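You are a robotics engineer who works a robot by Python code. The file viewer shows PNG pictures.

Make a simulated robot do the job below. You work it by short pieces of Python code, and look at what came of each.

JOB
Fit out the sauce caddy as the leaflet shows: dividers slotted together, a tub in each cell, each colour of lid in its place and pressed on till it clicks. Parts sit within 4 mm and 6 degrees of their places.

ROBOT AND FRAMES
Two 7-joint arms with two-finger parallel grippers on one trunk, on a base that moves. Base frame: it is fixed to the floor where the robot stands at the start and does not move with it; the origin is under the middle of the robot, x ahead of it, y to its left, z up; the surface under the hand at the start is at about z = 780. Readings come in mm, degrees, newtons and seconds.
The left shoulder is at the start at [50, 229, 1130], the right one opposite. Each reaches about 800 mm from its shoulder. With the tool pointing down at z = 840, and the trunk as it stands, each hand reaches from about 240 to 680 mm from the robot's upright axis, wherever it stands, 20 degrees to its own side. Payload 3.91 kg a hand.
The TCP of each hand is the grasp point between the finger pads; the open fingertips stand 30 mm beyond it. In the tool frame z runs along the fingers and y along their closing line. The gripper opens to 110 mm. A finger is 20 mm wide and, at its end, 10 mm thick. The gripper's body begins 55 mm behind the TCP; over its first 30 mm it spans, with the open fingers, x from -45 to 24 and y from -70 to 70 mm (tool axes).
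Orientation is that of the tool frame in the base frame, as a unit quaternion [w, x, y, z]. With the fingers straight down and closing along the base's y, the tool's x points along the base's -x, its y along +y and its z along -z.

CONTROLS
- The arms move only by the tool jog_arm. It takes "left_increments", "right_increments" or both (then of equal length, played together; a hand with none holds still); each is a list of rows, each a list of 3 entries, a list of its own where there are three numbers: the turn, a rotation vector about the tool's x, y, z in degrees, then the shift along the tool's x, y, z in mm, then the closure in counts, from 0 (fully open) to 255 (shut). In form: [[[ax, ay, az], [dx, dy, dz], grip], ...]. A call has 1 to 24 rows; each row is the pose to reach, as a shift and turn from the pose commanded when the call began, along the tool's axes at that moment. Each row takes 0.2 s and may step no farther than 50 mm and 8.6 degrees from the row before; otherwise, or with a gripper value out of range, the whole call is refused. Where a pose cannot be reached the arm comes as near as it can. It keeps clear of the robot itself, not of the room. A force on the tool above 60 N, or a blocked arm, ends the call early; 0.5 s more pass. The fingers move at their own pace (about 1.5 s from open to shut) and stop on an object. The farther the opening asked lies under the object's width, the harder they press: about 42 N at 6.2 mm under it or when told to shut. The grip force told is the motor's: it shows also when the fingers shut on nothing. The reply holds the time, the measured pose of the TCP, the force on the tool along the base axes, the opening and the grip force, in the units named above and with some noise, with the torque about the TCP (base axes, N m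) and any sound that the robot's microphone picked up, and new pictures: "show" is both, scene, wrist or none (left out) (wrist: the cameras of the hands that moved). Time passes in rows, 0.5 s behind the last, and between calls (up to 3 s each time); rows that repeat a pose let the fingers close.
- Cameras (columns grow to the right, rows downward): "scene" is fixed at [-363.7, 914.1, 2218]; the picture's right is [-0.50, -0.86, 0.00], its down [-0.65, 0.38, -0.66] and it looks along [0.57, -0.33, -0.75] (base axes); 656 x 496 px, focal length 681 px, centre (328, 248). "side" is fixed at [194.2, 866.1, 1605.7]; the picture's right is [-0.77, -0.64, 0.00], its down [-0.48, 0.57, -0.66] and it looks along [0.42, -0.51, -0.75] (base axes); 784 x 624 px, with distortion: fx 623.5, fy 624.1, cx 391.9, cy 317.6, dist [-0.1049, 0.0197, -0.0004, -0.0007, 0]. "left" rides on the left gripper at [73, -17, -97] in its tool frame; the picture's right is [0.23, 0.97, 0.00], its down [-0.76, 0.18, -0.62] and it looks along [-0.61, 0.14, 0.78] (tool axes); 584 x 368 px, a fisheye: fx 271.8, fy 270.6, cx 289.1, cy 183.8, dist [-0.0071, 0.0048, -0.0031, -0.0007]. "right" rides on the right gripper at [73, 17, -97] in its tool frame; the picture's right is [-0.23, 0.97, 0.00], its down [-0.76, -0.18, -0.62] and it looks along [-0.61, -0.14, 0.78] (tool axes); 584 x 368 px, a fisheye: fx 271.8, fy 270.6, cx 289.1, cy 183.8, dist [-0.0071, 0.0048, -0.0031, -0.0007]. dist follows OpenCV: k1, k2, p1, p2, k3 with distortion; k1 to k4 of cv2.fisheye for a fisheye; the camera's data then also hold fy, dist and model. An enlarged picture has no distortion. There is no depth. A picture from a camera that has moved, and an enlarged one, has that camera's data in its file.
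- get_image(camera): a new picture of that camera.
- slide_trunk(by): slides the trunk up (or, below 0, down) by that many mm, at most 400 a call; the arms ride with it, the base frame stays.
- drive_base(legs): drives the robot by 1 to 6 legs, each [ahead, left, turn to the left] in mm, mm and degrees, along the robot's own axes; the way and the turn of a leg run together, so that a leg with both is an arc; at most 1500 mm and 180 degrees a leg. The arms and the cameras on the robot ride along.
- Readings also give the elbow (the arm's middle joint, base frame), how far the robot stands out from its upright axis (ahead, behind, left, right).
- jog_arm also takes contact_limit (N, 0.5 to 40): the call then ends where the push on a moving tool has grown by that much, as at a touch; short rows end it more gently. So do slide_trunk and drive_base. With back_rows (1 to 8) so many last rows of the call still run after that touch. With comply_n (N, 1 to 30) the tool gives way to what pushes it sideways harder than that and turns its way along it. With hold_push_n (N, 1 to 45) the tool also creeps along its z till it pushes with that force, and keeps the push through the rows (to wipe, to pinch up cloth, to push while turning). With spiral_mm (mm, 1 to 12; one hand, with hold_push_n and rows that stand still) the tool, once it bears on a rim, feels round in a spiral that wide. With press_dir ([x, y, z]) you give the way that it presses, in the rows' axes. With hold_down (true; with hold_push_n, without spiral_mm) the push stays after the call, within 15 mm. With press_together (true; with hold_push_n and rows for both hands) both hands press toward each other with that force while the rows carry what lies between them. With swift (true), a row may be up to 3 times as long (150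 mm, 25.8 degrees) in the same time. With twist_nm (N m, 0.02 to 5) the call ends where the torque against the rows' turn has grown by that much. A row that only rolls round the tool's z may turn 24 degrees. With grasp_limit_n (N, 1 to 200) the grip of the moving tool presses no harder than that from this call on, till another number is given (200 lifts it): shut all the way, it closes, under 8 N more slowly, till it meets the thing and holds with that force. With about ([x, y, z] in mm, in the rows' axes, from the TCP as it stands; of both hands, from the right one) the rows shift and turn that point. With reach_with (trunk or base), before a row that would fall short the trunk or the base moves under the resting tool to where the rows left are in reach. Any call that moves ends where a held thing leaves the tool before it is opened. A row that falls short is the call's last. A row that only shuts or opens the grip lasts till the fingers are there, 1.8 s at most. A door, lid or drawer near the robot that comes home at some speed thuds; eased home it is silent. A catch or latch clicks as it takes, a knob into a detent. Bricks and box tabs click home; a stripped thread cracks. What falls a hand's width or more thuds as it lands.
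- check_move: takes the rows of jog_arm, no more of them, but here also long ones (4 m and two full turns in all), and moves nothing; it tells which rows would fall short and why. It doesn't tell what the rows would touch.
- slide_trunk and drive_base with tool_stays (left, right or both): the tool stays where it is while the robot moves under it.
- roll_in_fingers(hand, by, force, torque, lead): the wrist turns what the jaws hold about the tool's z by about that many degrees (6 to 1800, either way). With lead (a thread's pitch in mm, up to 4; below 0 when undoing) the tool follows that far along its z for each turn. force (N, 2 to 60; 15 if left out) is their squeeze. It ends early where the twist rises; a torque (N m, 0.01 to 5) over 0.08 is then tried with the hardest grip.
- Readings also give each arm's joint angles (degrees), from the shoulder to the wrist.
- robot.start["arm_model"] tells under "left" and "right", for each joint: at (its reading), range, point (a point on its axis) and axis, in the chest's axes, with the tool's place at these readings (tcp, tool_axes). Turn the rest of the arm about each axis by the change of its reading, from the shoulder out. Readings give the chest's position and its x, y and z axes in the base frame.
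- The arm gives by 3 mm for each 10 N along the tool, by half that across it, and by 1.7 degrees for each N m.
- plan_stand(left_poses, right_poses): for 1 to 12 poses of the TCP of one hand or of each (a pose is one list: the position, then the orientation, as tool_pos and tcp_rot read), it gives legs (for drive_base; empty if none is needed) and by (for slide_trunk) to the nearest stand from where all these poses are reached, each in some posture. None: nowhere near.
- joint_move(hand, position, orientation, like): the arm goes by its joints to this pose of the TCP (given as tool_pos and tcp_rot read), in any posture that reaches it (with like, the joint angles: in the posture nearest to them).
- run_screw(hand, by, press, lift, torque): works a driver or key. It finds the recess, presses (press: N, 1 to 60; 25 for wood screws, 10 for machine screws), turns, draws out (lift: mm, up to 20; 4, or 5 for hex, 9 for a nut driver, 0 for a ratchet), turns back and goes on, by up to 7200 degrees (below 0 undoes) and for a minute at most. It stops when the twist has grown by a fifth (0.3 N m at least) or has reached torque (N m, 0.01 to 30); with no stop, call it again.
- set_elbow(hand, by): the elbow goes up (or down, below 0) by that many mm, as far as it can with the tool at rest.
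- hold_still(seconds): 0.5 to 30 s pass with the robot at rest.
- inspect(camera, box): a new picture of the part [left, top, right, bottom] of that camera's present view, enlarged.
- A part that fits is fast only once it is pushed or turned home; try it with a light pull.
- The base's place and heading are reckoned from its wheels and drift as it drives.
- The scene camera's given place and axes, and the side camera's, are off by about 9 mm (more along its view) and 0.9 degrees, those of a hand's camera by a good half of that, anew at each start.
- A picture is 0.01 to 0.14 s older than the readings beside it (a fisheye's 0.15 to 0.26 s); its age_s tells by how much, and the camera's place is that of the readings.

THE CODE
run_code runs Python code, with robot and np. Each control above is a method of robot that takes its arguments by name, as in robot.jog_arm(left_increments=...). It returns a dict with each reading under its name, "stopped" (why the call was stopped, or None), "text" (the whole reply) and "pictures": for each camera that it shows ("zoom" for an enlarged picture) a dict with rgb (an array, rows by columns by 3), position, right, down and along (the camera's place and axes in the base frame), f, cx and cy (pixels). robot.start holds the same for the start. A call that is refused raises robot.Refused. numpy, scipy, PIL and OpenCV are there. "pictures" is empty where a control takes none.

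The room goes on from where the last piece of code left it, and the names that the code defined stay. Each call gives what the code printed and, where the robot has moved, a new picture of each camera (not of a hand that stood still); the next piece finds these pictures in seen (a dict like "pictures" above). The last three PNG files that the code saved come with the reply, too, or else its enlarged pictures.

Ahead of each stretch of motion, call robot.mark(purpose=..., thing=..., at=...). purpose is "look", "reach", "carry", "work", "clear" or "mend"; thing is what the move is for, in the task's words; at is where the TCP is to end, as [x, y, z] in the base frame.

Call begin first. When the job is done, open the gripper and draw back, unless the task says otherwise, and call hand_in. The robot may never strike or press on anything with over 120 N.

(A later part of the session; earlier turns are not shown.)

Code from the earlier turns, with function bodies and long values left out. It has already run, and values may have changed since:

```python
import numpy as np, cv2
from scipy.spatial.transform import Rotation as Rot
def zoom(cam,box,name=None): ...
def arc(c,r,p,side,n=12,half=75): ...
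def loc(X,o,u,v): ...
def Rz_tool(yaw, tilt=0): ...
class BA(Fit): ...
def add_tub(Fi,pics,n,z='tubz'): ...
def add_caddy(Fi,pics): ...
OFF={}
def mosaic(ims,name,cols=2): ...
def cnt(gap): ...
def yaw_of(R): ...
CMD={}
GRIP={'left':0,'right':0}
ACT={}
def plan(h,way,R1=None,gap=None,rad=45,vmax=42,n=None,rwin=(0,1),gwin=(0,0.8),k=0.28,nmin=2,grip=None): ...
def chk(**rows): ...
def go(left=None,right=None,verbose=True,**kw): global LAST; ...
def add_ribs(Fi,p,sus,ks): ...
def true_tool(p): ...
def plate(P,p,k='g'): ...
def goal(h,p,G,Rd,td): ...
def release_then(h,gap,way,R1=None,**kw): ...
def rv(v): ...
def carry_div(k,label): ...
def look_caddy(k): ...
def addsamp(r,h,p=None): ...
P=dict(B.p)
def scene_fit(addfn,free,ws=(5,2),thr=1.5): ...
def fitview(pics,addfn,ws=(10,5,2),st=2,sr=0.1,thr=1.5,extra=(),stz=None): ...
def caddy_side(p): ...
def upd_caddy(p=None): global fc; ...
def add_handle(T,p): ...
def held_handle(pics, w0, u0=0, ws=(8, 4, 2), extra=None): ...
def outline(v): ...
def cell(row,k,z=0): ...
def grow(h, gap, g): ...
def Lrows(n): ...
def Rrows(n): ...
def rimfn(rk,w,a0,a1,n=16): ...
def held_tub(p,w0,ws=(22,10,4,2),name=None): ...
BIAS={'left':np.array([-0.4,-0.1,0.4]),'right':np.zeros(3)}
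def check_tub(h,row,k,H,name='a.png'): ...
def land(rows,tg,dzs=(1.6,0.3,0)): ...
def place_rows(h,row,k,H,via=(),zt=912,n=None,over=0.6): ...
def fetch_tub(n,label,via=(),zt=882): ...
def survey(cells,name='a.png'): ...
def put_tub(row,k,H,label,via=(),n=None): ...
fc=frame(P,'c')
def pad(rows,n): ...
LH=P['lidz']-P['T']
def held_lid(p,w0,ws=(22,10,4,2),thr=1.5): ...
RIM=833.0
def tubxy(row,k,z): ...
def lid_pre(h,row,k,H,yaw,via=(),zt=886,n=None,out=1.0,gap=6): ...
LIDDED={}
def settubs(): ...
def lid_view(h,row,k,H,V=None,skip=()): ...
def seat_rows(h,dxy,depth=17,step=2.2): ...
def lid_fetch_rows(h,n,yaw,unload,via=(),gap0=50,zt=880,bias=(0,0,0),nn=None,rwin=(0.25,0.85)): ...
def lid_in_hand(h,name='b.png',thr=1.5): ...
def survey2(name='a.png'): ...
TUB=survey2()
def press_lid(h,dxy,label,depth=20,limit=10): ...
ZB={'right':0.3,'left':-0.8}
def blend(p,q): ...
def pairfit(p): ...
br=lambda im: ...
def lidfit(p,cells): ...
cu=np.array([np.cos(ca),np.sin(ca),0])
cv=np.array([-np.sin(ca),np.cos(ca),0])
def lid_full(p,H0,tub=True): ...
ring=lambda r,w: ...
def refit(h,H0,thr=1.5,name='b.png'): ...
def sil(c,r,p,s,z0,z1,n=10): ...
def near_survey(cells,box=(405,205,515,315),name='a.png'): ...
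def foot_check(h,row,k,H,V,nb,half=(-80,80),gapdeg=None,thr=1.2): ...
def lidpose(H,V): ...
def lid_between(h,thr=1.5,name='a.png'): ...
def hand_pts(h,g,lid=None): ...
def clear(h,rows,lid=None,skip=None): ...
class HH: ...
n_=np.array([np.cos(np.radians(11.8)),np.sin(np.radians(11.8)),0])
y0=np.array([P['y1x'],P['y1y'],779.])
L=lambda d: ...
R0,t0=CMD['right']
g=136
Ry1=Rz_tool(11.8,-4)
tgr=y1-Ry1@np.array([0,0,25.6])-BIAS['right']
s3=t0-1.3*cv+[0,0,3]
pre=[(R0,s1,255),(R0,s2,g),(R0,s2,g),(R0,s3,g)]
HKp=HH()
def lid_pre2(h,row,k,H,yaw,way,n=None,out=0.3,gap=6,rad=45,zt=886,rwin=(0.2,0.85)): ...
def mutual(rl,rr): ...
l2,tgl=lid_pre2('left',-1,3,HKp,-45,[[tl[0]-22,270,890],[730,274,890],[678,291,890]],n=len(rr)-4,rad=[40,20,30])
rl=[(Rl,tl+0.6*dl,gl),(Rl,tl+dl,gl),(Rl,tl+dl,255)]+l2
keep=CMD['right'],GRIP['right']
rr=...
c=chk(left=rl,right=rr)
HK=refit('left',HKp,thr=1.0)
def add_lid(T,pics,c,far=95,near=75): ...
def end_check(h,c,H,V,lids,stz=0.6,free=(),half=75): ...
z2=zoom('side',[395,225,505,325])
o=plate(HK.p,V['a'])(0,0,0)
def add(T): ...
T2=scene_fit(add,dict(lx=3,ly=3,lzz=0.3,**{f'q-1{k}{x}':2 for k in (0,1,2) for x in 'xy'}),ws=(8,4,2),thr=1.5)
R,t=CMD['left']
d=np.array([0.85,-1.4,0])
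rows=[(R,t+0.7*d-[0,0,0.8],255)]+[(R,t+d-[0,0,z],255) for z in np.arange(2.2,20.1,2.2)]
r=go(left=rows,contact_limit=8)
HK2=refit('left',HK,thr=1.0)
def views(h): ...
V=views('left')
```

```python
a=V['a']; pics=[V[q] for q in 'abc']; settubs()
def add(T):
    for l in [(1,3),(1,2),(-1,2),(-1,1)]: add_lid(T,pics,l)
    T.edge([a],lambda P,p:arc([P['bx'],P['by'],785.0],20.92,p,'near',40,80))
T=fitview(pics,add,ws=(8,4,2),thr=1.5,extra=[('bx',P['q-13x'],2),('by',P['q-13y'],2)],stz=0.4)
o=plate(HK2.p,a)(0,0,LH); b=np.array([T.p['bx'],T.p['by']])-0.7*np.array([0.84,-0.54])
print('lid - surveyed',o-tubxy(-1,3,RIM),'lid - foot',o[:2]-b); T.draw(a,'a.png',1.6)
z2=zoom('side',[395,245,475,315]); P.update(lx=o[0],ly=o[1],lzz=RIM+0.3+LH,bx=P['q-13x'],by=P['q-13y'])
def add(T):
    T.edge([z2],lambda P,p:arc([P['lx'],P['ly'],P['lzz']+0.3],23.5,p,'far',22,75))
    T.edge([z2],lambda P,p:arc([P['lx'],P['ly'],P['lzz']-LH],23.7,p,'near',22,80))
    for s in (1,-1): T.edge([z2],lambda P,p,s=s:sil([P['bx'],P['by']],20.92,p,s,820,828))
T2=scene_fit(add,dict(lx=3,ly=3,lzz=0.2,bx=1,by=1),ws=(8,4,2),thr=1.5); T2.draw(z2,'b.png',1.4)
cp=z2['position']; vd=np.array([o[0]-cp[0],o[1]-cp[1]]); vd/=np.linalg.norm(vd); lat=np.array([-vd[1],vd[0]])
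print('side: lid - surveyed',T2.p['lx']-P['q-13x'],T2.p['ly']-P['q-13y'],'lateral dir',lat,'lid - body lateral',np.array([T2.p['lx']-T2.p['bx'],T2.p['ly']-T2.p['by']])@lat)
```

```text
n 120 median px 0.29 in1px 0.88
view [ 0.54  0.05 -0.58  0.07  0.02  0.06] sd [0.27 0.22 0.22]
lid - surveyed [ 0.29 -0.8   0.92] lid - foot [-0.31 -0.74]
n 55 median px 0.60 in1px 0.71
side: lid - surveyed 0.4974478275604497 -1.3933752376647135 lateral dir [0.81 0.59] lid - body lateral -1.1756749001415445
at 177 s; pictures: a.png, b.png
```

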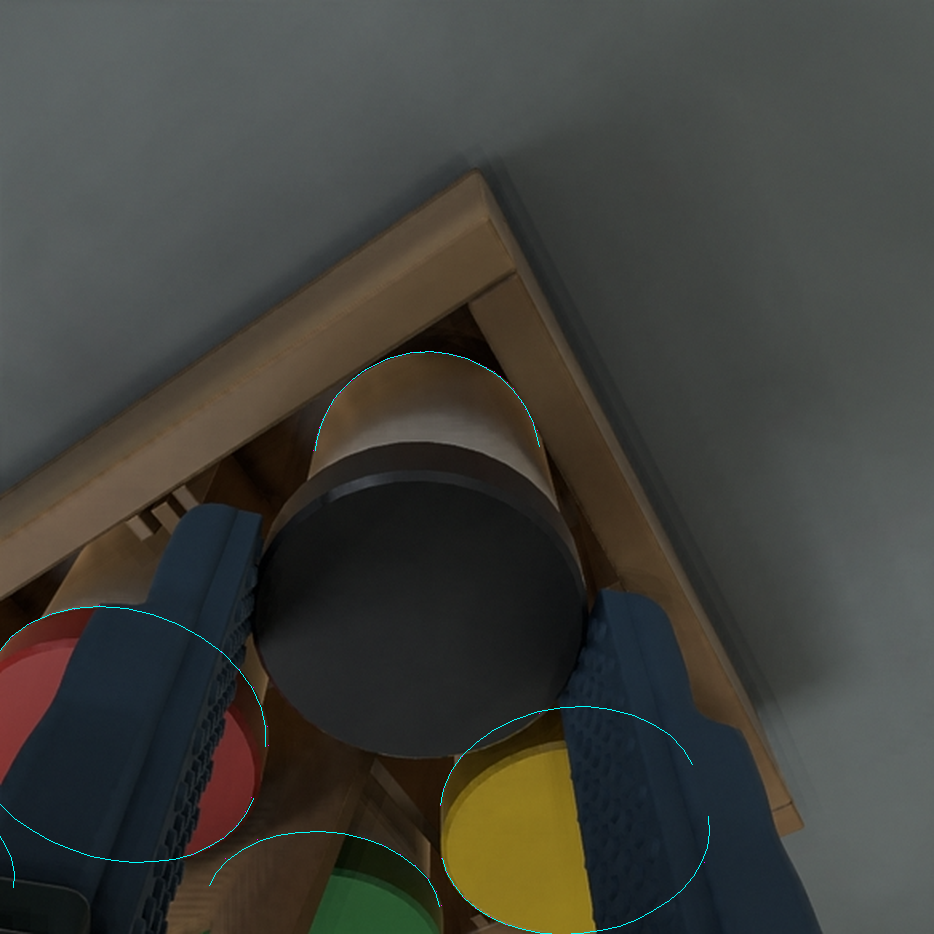

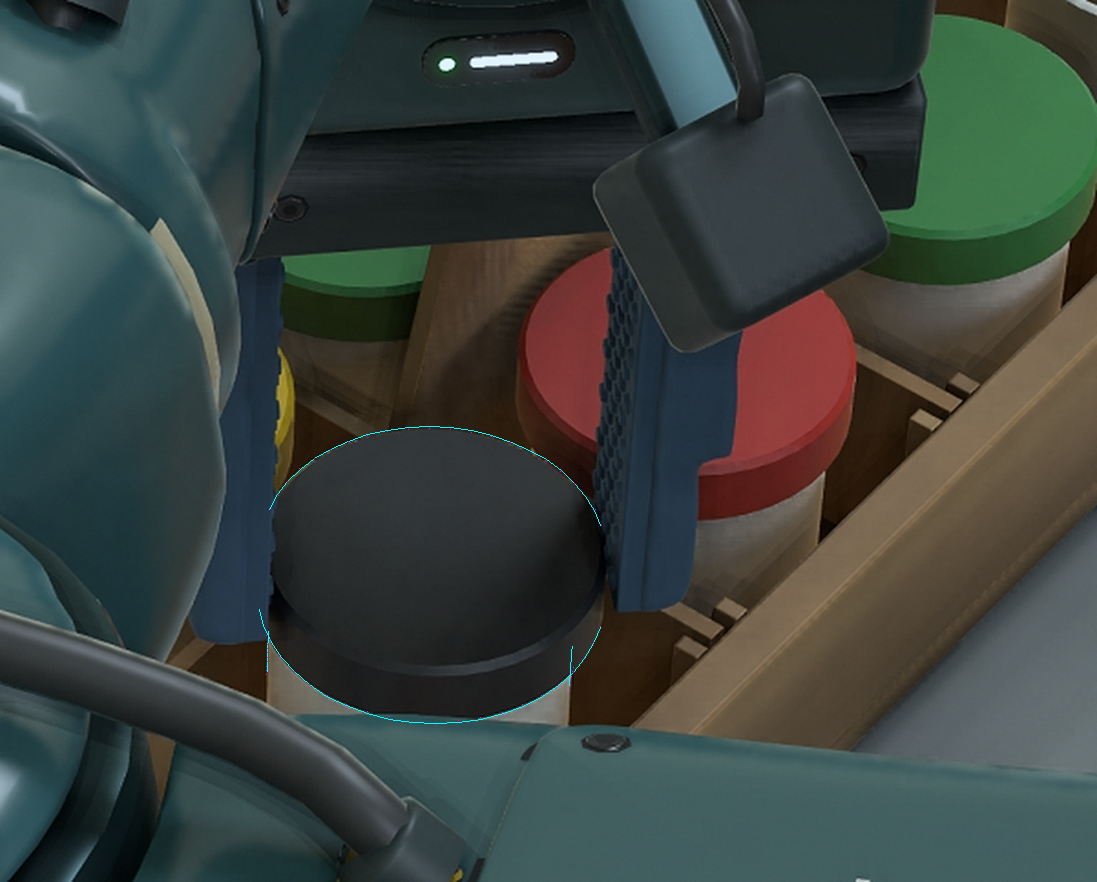

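```python
R,t=CMD['left']; d=np.array([0.25,1.1,0])
rows=[(R,t+0.3*d+[0,0,1.3],255),(R,t+d+[0,0,1.3],255)]
robot.mark(purpose='work',thing='black lid on the near left tub',at=[float(v) for v in t+d-[0,0,7]])
r=go(left=rows)
V=views('left'); a=V['a']; pics=[V[q] for q in 'abc']
def rel_check():
    def add(T):
        for l in [(1,3),(1,2),(-1,2),(-1,1)]: add_lid(T,pics,l)
        T.edge([a],lambda P,p:arc([P['bx'],P['by'],785.0],20.92,p,'near',40,80))
    T=fitview(pics,add,ws=(8,4,2),thr=1.5,extra=[('bx',P['q-13x'],2),('by',P['q-13y'],2)],stz=0.4)
    o=plate(HK2.p,a)(0,0,LH); b=np.array([T.p['bx'],T.p['by']])-0.7*np.array([0.84,-0.54])
    print('lid - surveyed',o-tubxy(-1,3,RIM),'lid - foot',o[:2]-b); T.draw(a,'a.png',1.2)
    z2=zoom('side',[395,245,475,315]); P.update(lx=o[0],ly=o[1],lzz=o[2]+LH-0.5,bx=P['q-13x'],by=P['q-13y'])
    def add(T):
        T.edge([z2],lambda P,p:arc([P['lx'],P['ly'],P['lzz']+0.3],23.5,p,'far',22,75))
        T.edge([z2],lambda P,p:arc([P['lx'],P['ly'],P['lzz']-LH],23.7,p,'near',22,80))
        for s in (1,-1): T.edge([z2],lambda P,p,s=s:sil([P['bx'],P['by']],20.92,p,s,820,828))
    T2=scene_fit(add,dict(lx=3,ly=3,lzz=0.2,bx=1,by=1),ws=(8,4,2),thr=1.5); T2.draw(z2,'b.png',1.2)
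    print('side: lid - surveyed',T2.p['lx']-P['q-13x'],T2.p['ly']-P['q-13y'],'lid - body lateral',np.array([T2.p['lx']-T2.p['bx'],T2.p['ly']-T2.p['by']])@lat)
rel_check()
```

```text
left t 177.2 n 2 pos [628.66 266.32 869.39] err [-1.35  2.71  0.66] roterr [ 0.06 -0.2   0.39] F [0.4, -0.4, 0.0] M [0.02, -0.02, 0.01] gap 46.2 42.4 q [80, 13, -93, 97, 79, -86, 26]
STOP: None | ["left joints allow a turn about the tool's z of: [200.0, -160.0]"]
n 125 median px 0.35 in1px 0.86
view [-0.69 -0.73 -0.54  0.1   0.01  0.02] sd [0.27 0.22 0.22]
lid - surveyed [-0.65 -0.3   1.3 ] lid - foot [-0.77 -0.67]
n 53 median px 0.52 in1px 0.77
side: lid - surveyed 0.6508931327857681 -0.505895675861268 lid - body lateral -0.1087523155489921
at 177 s; pictures: scene, side, a.png, b.png
```

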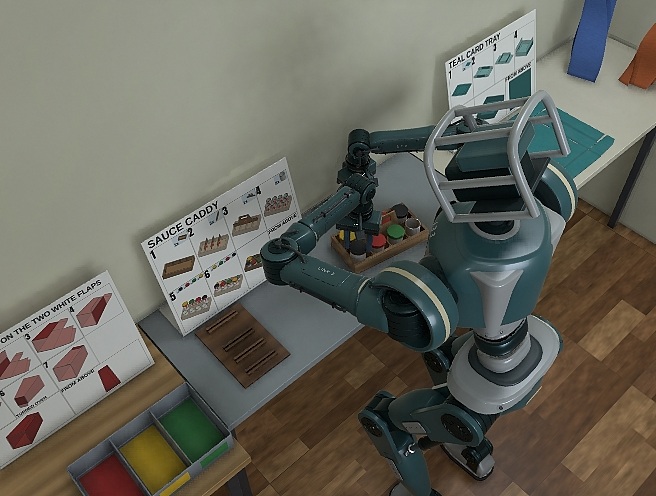

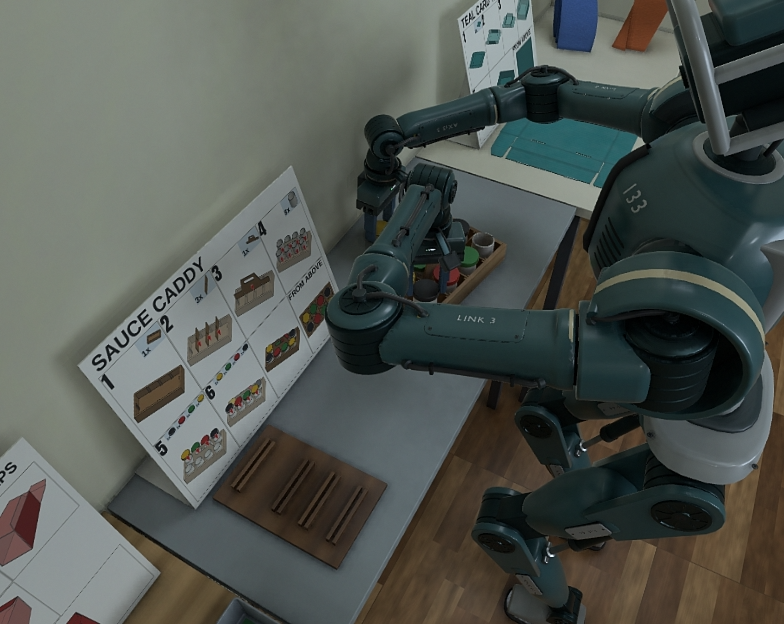

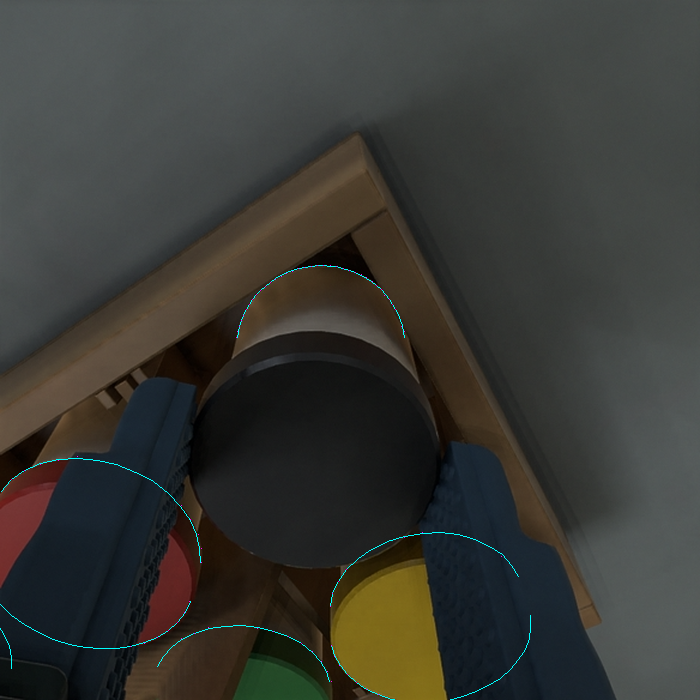

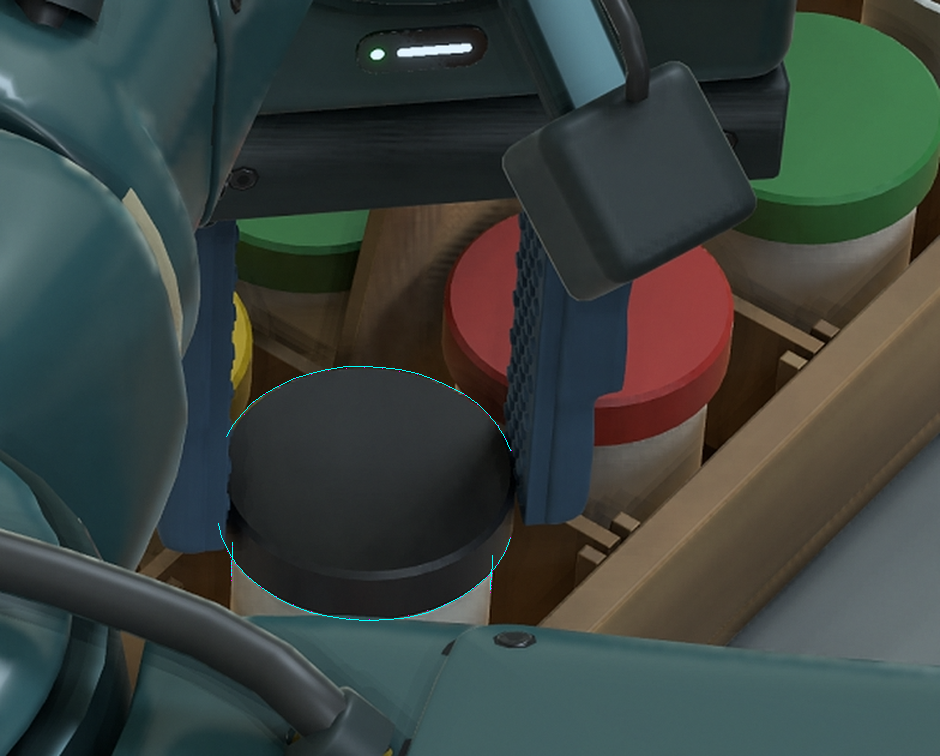

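```python
R,t=CMD['left']; d=np.array([0.1,0.25,0])
rows=[(R,t+d-[0,0,z],255) for z in (0.8,2.2,4,6,8,10,12,14)]
r=go(left=rows,contact_limit=8)
if r['stopped']: CMD['left']=(R,np.r_[rows[-1][1][:2],ACT['left'][1][2]+ZB['left']])
print([l for l in r['text'].split('\n') if 'heard' in l])
HK2=refit('left',HK2,thr=1.0,name='c.png')
V=views('left'); a=V['a']; pics=[V[q] for q in 'abc']; rel_check(); uv=lidpose(HK2,V)
```

```text
left t 179.4 n 8 pos [630.   266.36 861.89] err [-0.11  2.49  7.16] roterr [-0.14 -0.53  0.36] F [-0.3, 0.0, 2.8] M [-0.03, -0.04, 0.02] gap 46.2 41.9 q [79, 13, -93, 97, 78, -86, 26]
STOP: stopped in row 8 (left hand): the force on the tool changed by as much as was asked; the commanded pose now lies on the row's line, as far along as the tool got | ["left joints allow a turn about the tool's z of: [200.0, -160.0]", 'heard: snap', "stopped in row 8 (left hand): the force on the tool changed by as much as was asked; the commanded pose now lies on the row's line, as far along as the tool got"]
['heard: snap']
n 36 median px 0.13 in1px 0.92
{'gu': (-0.3, 0.11), 'gv': (-0.09, 0.07), 'gw': (25.27, 0.3), 'gr': (0.01, 0.24), 'gp': (2.87, 0.44)}
n 121 median px 0.31 in1px 0.85
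view [-0.74 -0.69  0.37 -0.04 -0.06  0.06] sd [0.26 0.22 0.21]
lid - surveyed [ 0.86 -0.5  -4.99] lid - foot [ 0.07 -0.14]
n 29 median px 0.69 in1px 0.59
side: lid - surveyed 1.2161731483603262 -1.0398245976020917 lid - body lateral -0.19715545063606282
lid uvz [-26.6   88.03 837.08] axis [-0.026, 0.031, -0.999] tilt 2.3
at 179 s; pictures: scene, left, side, c.png, a.png, b.png
```

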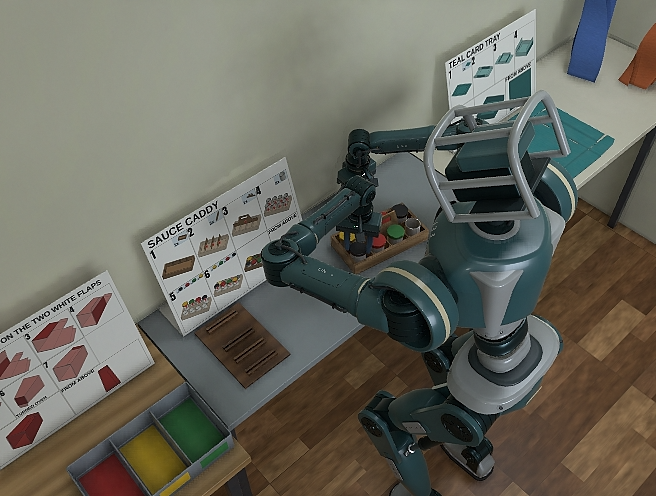

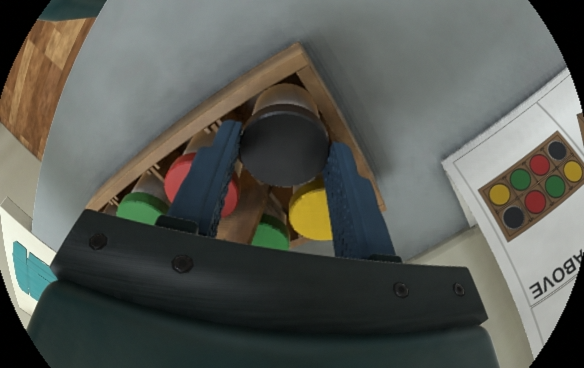

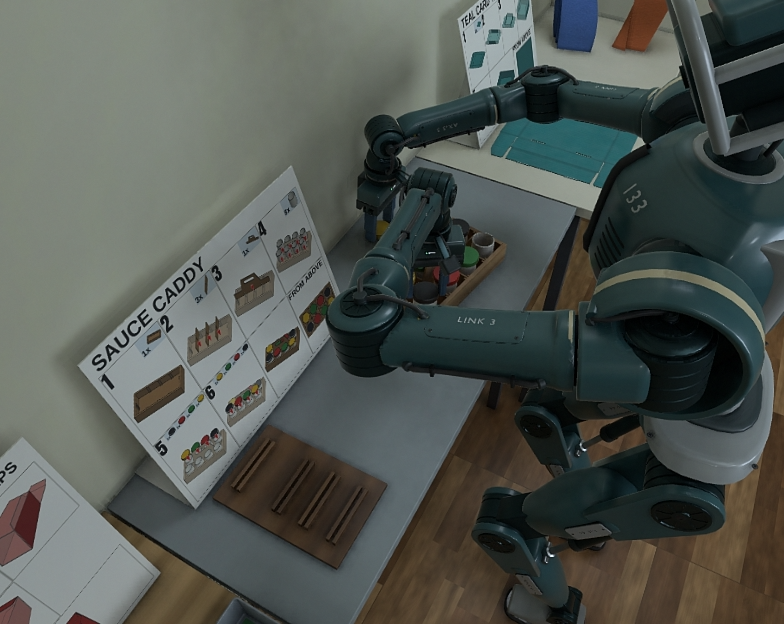

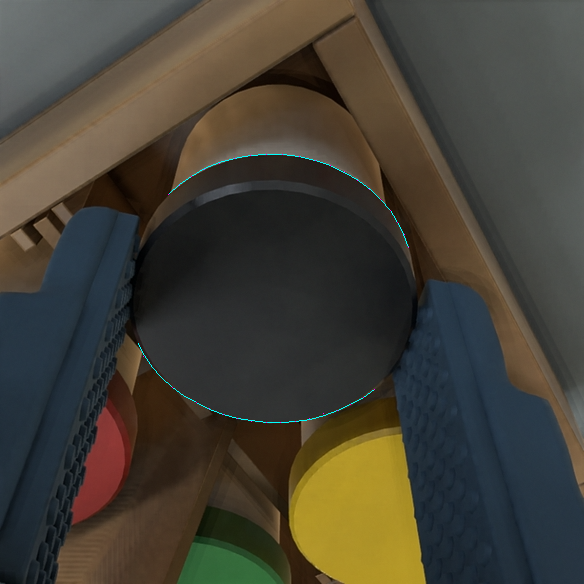

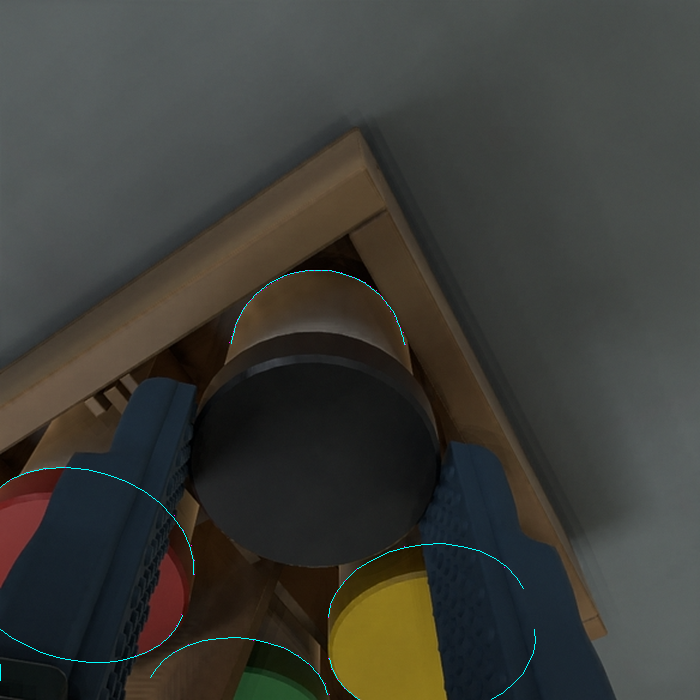

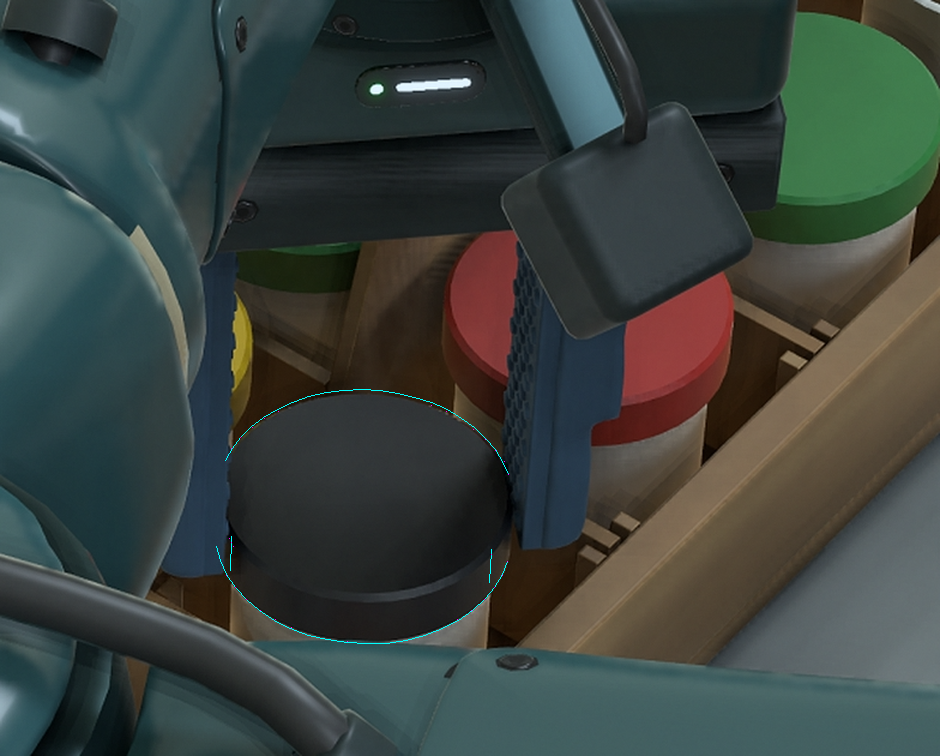

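```python
LIDDED[(-1,3)]='black'
Rg,tg=goal('left',V['a'],dict(HK2.p,gp=HK2.p['gp']-0.3),Rz_tool(yaw_of(true_tool(V['a'])[0])),fc(-28.5,85.9,836.6)); print(tg,CMD['left'][1])
a=zoom('right',[205,70,375,230]); HY=BA()
for n,v,s in (('gu',0,3),('gv',0,3),('gw',25,2.0),('gr',0,0.2),('gp',4,0.3),('gq',0,0)): HY.par(n,v,s)
HY.edge([a],rimfn(23.66,0,90,270,30)); HY.edge([a],rimfn(23.7,LH,-75,75,30)); HY.run((22,10,4,2),thr=1.5); HY.rep(['gu','gv','gw','gr','gp']); HY.draw(a,'a.png',1)
```

```text
correction [-2.42 -1.46 -0.52] [-1.59 -1.28 -0.01]
[627.69 262.4  859.78] [630.11 263.86 860.29]
n 43 median px 1.16 in1px 0.37
{'gu': (-6.07, 0.12), 'gv': (0.28, 0.07), 'gw': (33.03, 0.25), 'gr': (-0.05, 0.19), 'gp': (4.59, 0.27)}
at 179 s; pictures: a.png
```

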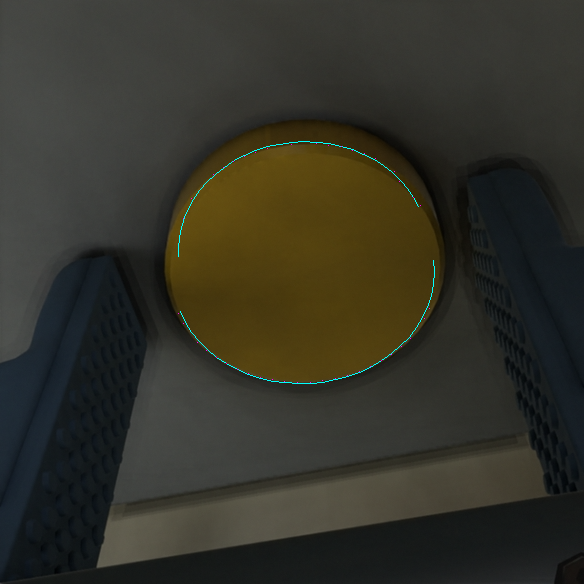

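```python
def chroma(p):
    x=p['rgb'].astype(float); c=np.clip(((x[...,0]+x[...,1])/2-x[...,2])*3,0,255).astype(np.uint8)
    q={k:v for k,v in p.items() if k in('position','right','down','along','f','cx','cy','cam','fy','dist','model','age_s')}; q['rgb']=np.dstack([c]*3); return q
print(list(a.keys()))
a=chroma(zoom('right',[205,70,375,230])); HY=BA()
for n,v,s in (('gu',0,3),('gv',1,3),('gw',25,1.0),('gr',0,0.2),('gp',4,0.3),('gq',0,0)): HY.par(n,v,s)
HY.edge([a],rimfn(23.66,0,90,270,30)); HY.edge([a],rimfn(23.7,LH,-75,75,30)); HY.run((14,8,4,2),thr=3); HY.rep(['gu','gv','gw','gr','gp']); HY.draw(a,'a.png',1)
```

```text
['position', 'right', 'down', 'along', 'f', 'cx', 'cy', 'age_s', 'rgb', 'cam', '_R', '_c', '_f']
n 58 median px 0.12 in1px 1.00
{'gu': (0.67, 0.05), 'gv': (1.63, 0.03), 'gw': (24.72, 0.13), 'gr': (0.04, 0.17), 'gp': (4.1, 0.2)}
at 179 s; pictures: a.png
```

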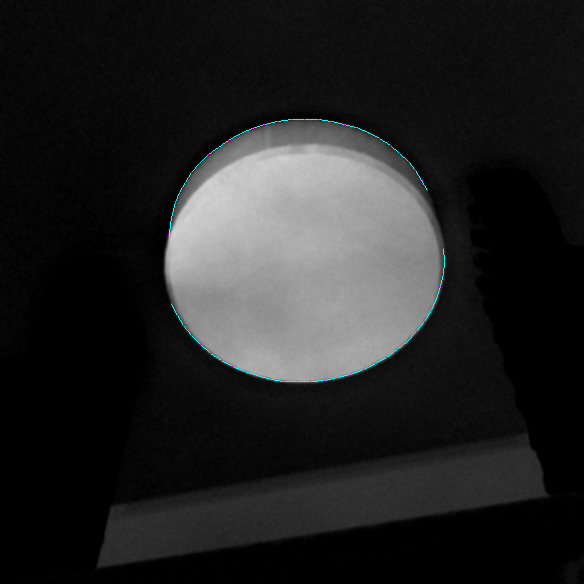

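```python
R0,t0=CMD['left']; rvv=Rot.from_matrix(Rg@R0.T).as_rotvec(); tg2=tg+[0,0,0.8]; rl=[]
for fr,z in ((0,t0[2]+2.2),(0.4,t0[2]+3),(0.9,t0[2]+2.8),(1,tg2[2]+1.2),(1,tg2[2]),(1,tg2[2])):
    rl.append((Rot.from_rotvec(rvv*fr).as_matrix()@R0,np.r_[t0[:2]+(tg-t0)[:2]*fr,z],255))
Rr,tr=CMD['right']; dr=Rr@np.array([HY.p['gu']-0.1,HY.p['gv'],HY.p['gw']-25.1]); g=GRIP['right']
rr=[(Rr,tr+0.5*dr,g),(Rr,tr+dr,g),(Rr,tr+dr,g),(Rr,tr+dr,g+10),(Rr,tr+dr,g+20),(Rr,tr+dr,255)]
robot.mark(purpose='mend',thing='near left tub with its black lid, upright in the middle of its cell (right hand grips the yellow lid)',at=[float(v) for v in tg2])
r=go(left=rl,right=rr)
HK3=refit('left',HK2,thr=1.0,name='c.png')
V=views('left'); a=V['a']; pics=[V[q] for q in 'abc']; TUB[(-1,3)]=(-28.5,85.9); settubs(); HK2=HK3; rel_check(); uv=lidpose(HK3,V)
```

```text
left t 181.3 n 6 pos [626.29 265.93 861.54] err [-1.4   3.53  0.96] roterr [ 0.06 -0.44  0.36] F [-1.1, -0.6, -0.3] M [0.03, -0.01, 0.0] gap 46.2 41.4 q [78, 14, -93, 99, 77, -84, 27]
right t 181.3 n 6 pos [836.6  149.01 813.94] err [ 1.89 -0.94 -0.25] roterr [ 0.15  0.2  -0.32] F [-0.8, 0.5, 0.4] M [-0.02, -0.03, 0.01] gap 46.1 41.9 q [72, 29, -84, 70, -106, 79, -135]
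STOP: None | ["left joints allow a turn about the tool's z of: [200.0, -160.0]", "right joints allow a turn about the tool's z of: [330.0, -30.0]"]
n 37 median px 0.21 in1px 0.92
{'gu': (-0.33, 0.09), 'gv': (-0.06, 0.06), 'gw': (25.36, 0.25), 'gr': (-0.06, 0.24), 'gp': (2.88, 0.4)}
n 110 median px 0.32 in1px 0.80
view [-0.2  -0.37  0.37  0.   -0.06  0.04] sd [0.26 0.22 0.21]
lid - surveyed [-0.79  1.57 -5.43] lid - foot [-0.95  0.23]
n 47 median px 0.30 in1px 0.87
side: lid - surveyed -0.49897597736583066 1.0986389194883373 lid - body lateral -1.23579811488187
lid uvz [-29.23  87.41 836.64] axis [-0.004, 0.009, -1.0] tilt 0.6
at 181 s; pictures: scene, right, left, side, c.png, a.png, b.png
```

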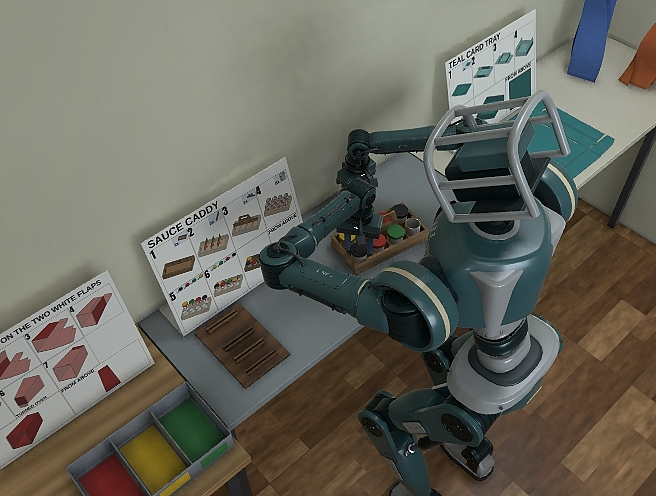

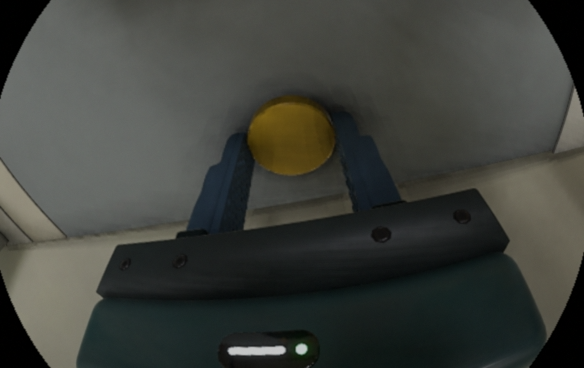

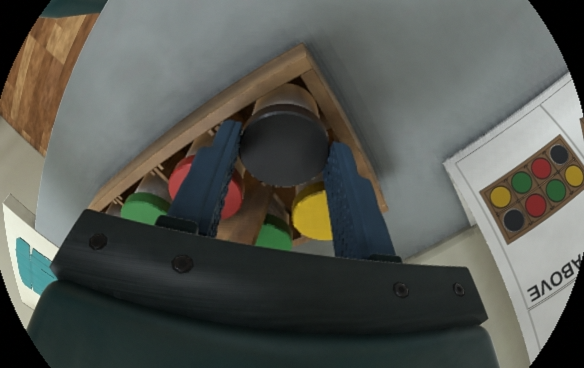

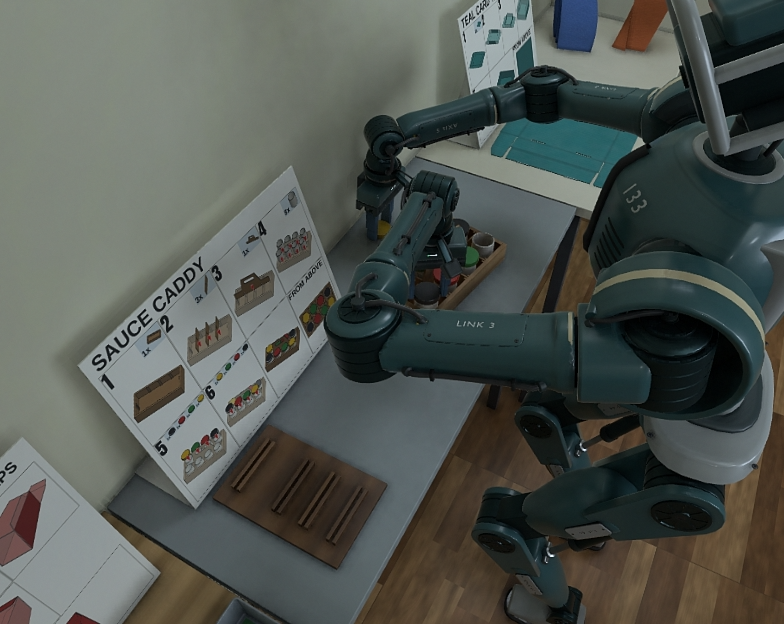

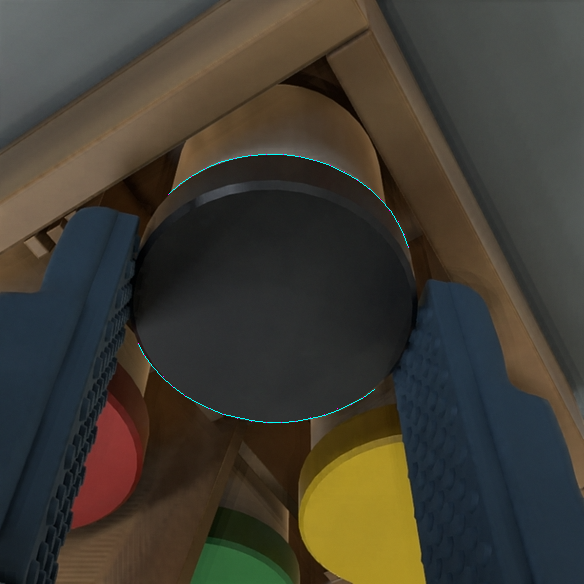

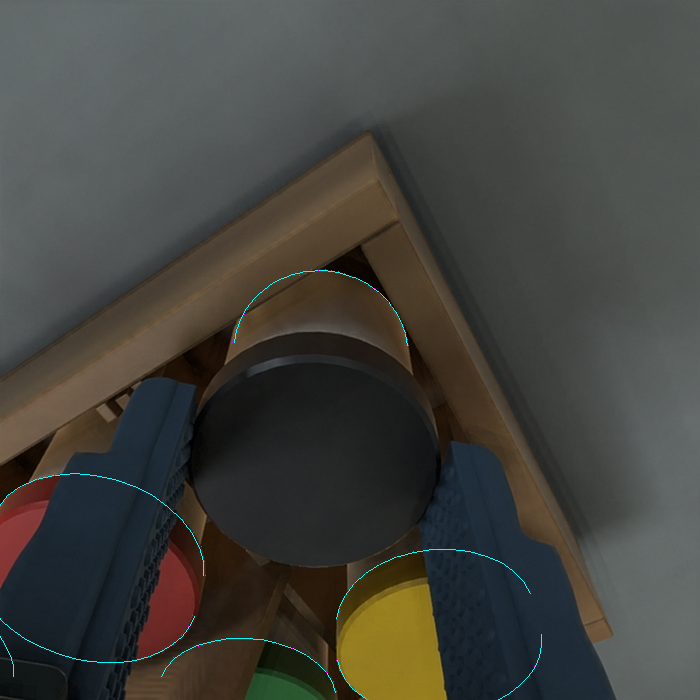

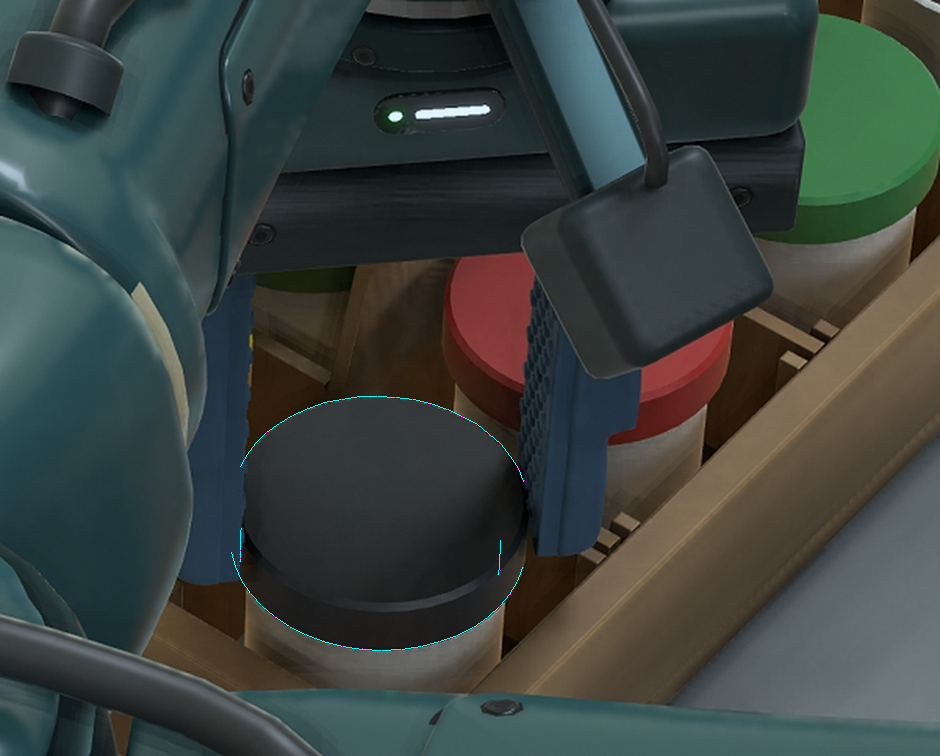

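```python
a=chroma(zoom('right',[205,70,375,230])); HY=BA()
for n,v,s in (('gu',0,3),('gv',0,1),('gw',25,1.0),('gr',0,0.3),('gp',4.1,0.5),('gq',0,0)): HY.par(n,v,s)
HY.edge([a],rimfn(23.66,0,118,242,20)); HY.edge([a],rimfn(23.7,LH,-58,58,20)); HY.run((10,4,2),thr=3); HY.rep(['gu','gv','gw','gr','gp'])
TUB[(-1,3)]=(-28.8,86.5); BIAS['left']=np.array([-1.2,3,1.2]); BIAS['right']=np.array([0,0.5,0])
R0,t0=CMD['left']; g=cnt(53); t1=t0+[0.45,-0.8,-0.5]
pre=[(R0,t1,255),(R0,t1,g),(R0,t1+[0,0,4],g)]
keep=CMD['left'],GRIP['left']; CMD['left']=(R0,t1+[0,0,4]); GRIP['left']=g
restL=np.array([500.,400.,950.])
rl=pre+plan('left',[[t1[0],t1[1],900],restL],Rz_tool(10),gap=100,gwin=(0.35,0.9),rwin=(0.3,1),rad=[25],vmax=36,k=0.33,n=11)
CMD['left'],GRIP['left']=keep
Rr,tr=CMD['right']
r2,tgr=lid_pre2('right',-1,0,HY,45,[[tr[0]-22,tr[1]-14,888],[690,56,890]],n=12,rad=[45,45],rwin=(0.3,0.85))
rr=[(Rr,tr,255)]*2+r2
n=max(len(rl),len(rr)); rl=pad(rl,n); rr=pad(rr,n)
clear('left',rl,skip=(-1,3)); clear('right',rr,lid=25.1,skip=(-1,0)); mutual(rl,rr)
print('wall n-dist',[int(((hand_pts('right',x[2])@x[0].T+x[1]-y0)@n_).max()) for x in rr])
c=chk(left=rl,right=rr)
```

```text
n 40 median px 0.13 in1px 1.00
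{'gu': (-0.22, 0.08), 'gv': (-0.09, 0.05), 'gw': (25.28, 0.21), 'gr': (0.05, 0.23), 'gp': (4.09, 0.31)}
0 [628.1 261.6 860.1] yaw -44 255 handle 33.9 tubs 7.9 leaflet 99
1 [628.1 261.6 860.1] yaw -44 132 handle 34.8 tubs 7.3 leaflet 99
2 [628.1 261.6 864.1] yaw -44 132 handle 36.2 tubs 7.3 leaflet 99
3 [628.1 261.6 865.5] yaw -44 132 handle 36.2 tubs 7.3 leaflet 100
4 [628.1 261.6 874.4] yaw -44 132 handle 36.2 tubs 8.7 leaflet 101
5 [625.1 264.9 893. ] yaw -44 132 handle 38.0 tubs 20.7 leaflet 104
6 [610.3 280.9 907. ] yaw -44 132 handle 49.1 tubs 41.4 leaflet 107
7 [592.  300.7 914.1] yaw -39 119 handle 71.0 tubs 64.1 leaflet 112
8 [573.6 320.5 921.3] yaw -31 102 handle 93.4 tubs 85.6 leaflet 125
9 [555.3 340.2 928.4] yaw -23 86 handle 114.8 tubs 106.5 leaflet 149
10 [537.  360.  935.6] yaw -15 69 handle 134.2 tubs 127.1 leaflet 178
11 [519.5 378.9 942.4] yaw -7 53 handle 152.8 tubs 147.2 leaflet 209
12 [506.8 392.7 947.4] yaw 1 36 handle 167.4 tubs 163.2 leaflet 230
13 [500.9 399.  949.6] yaw 8 23 handle 174.2 tubs 171.5 leaflet 234
14 [500. 400. 950.] yaw 10 23 handle 176.4 tubs 174.8 leaflet 232
0 [834.7 150.  814.2] yaw 12 255 handle 68.9 tubs 50.4 leaflet 152
1 [834.7 150.  814.2] yaw 12 255 handle 68.9 tubs 50.4 leaflet 152
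2 [834.2 149.7 815.7] yaw 12 255 handle 68.5 tubs 51.0 leaflet 152
3 [831.3 147.8 825.6] yaw 12 255 handle 66.4 tubs 55.5 leaflet 153
4 [824.7 143.6 847.5] yaw 12 255 handle 65.9 tubs 69.2 leaflet 155
5 [809.2 133.6 874.9] yaw 12 255 handle 68.9 tubs 77.9 leaflet 159
6 [781.5 115.6 888.1] yaw 17 255 handle 72.5 tubs 53.9 leaflet 167
7 [751.2  95.9 889. ] yaw 23 255 handle 65.4 tubs 24.6 leaflet 179
8 [720.7  76.4 889.5] yaw 30 255 handle 33.4 tubs 16.8 leaflet 201
9 [686.6  65.5 889.2] yaw 36 255 handle 18.9 tubs 16.7 leaflet 225
10 [654.7  73.4 887.7] yaw 43 255 handle 10.8 tubs 17.8 leaflet 243
11 [634.4  83.3 882.7] yaw 46 255 handle 13.6 tubs 13.8 leaflet 253
12 [628.7  86.1 874.9] yaw 46 255 handle 14.1 tubs 11.0 leaflet 256
13 [628.6  86.2 873.3] yaw 46 255 handle 14.9 tubs 10.3 leaflet 255
14 [628.6  86.2 873.3] yaw 46 255 handle 14.9 tubs 10.3 leaflet 255
mutual [93, 93, 93, 93, 91, 92, 111, 133, 144, 156, 150, 155, 170, 182, 184]
wall n-dist [38, 38, 38, 35, 27, 10, -14, -41, -68, -98, -123, -138, -143, -143, -143]
every row is in reach
at 181 s; pictures: scene, side, 434_zoom.png
```

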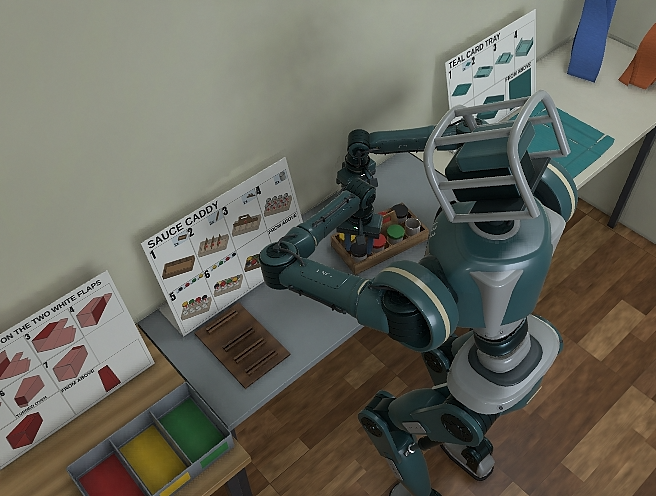

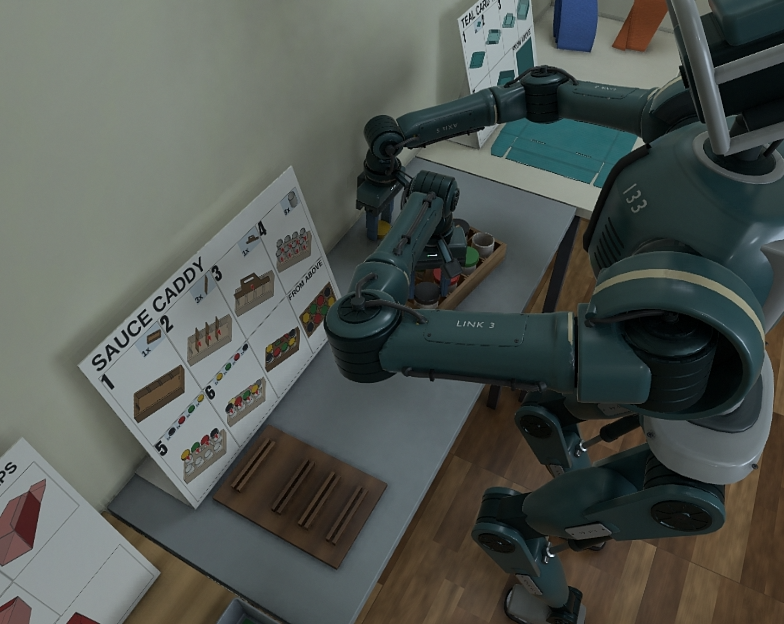

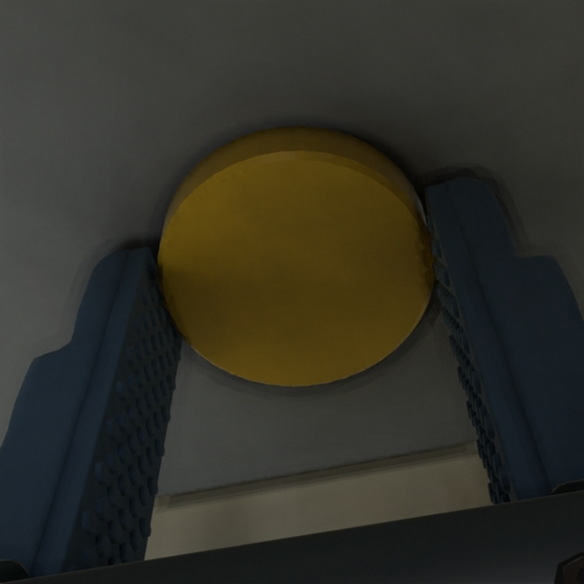

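```python
keep=CMD['left'],GRIP['left']; CMD['left']=(R0,t1+[0,0,4]); GRIP['left']=g
restL=np.array([470.,570.,940.])
rl=pre+plan('left',[[t1[0],t1[1],900],restL],Rz_tool(15),gap=110,gwin=(0.35,0.9),rwin=(0.28,1),rad=[25],vmax=43,k=0.3,n=13)
CMD['left'],GRIP['left']=keep
n=max(len(rl),len(rr)); rl=pad(rl,n); rr=pad(rr,n); print(n,[np.round(x[1]).tolist() for x in rl[2:8]])
c=chk(left=rl,right=rr); assert 'every row' in c['text']
robot.mark(purpose='carry',thing='yellow lid to the near right tub (left hand lets go and draws back)',at=[float(v) for v in tgr])
r=go(left=rl,right=rr)
V=views('right'); e=end_check('right',(-1,0),HY,V,[(1,0),(1,1),(-1,1),(-1,2)],half=70); uv=lidpose(HY,V)
```

```text
16 [[628.0, 262.0, 864.0], [628.0, 262.0, 866.0], [628.0, 262.0, 880.0], [620.0, 277.0, 901.0], [602.0, 312.0, 907.0], [583.0, 349.0, 911.0]]
every row is in reach
left t 185.2 n 16 pos [465.95 570.62 941.96] err [-4.05  0.62  1.96] roterr [ 0.19 -0.3   0.58] F [-0.6, 0.2, -0.7] M [-0.01, -0.01, 0.02] gap 109.5 0.0 q [80, 83, -82, 132, 88, -90, 50]
right t 185.2 n 16 pos [629.5   86.2  872.58] err [ 0.9   0.02 -0.69] roterr [-0.03  0.29 -0.47] F [-0.6, 0.7, 0.1] M [0.03, 0.0, -0.01] gap 46.1 42.1 q [71, 57, -85, 128, -108, 85, -138]
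STOP: None | ["left joints allow a turn about the tool's z of: [220.0, -120.0]", "right joints allow a turn about the tool's z of: [320.0, -30.0]"]
n 193 median px 0.38 in1px 0.80
view [-0.95 -0.26  0.2   0.07 -0.06 -0.03] sd [0.24 0.24 0.27]
foot - surveyed [0.17 0.73] | lid - surveyed [-0.33 -0.66  5.64] | lid - foot [-0.51 -1.39]
 lid (1, 0) moved [0.05 0.1 ]
 lid (1, 1) moved [-1.22  0.23]
 lid (-1, 1) moved [-0.04  0.48]
 lid (-1, 2) moved [0.05 0.26]
lid uvz [-29.61 -89.86 847.71] axis [-0.003, 0.0, -1.0] tilt 0.2
at 185 s; pictures: scene, right, left, side, a.png
```

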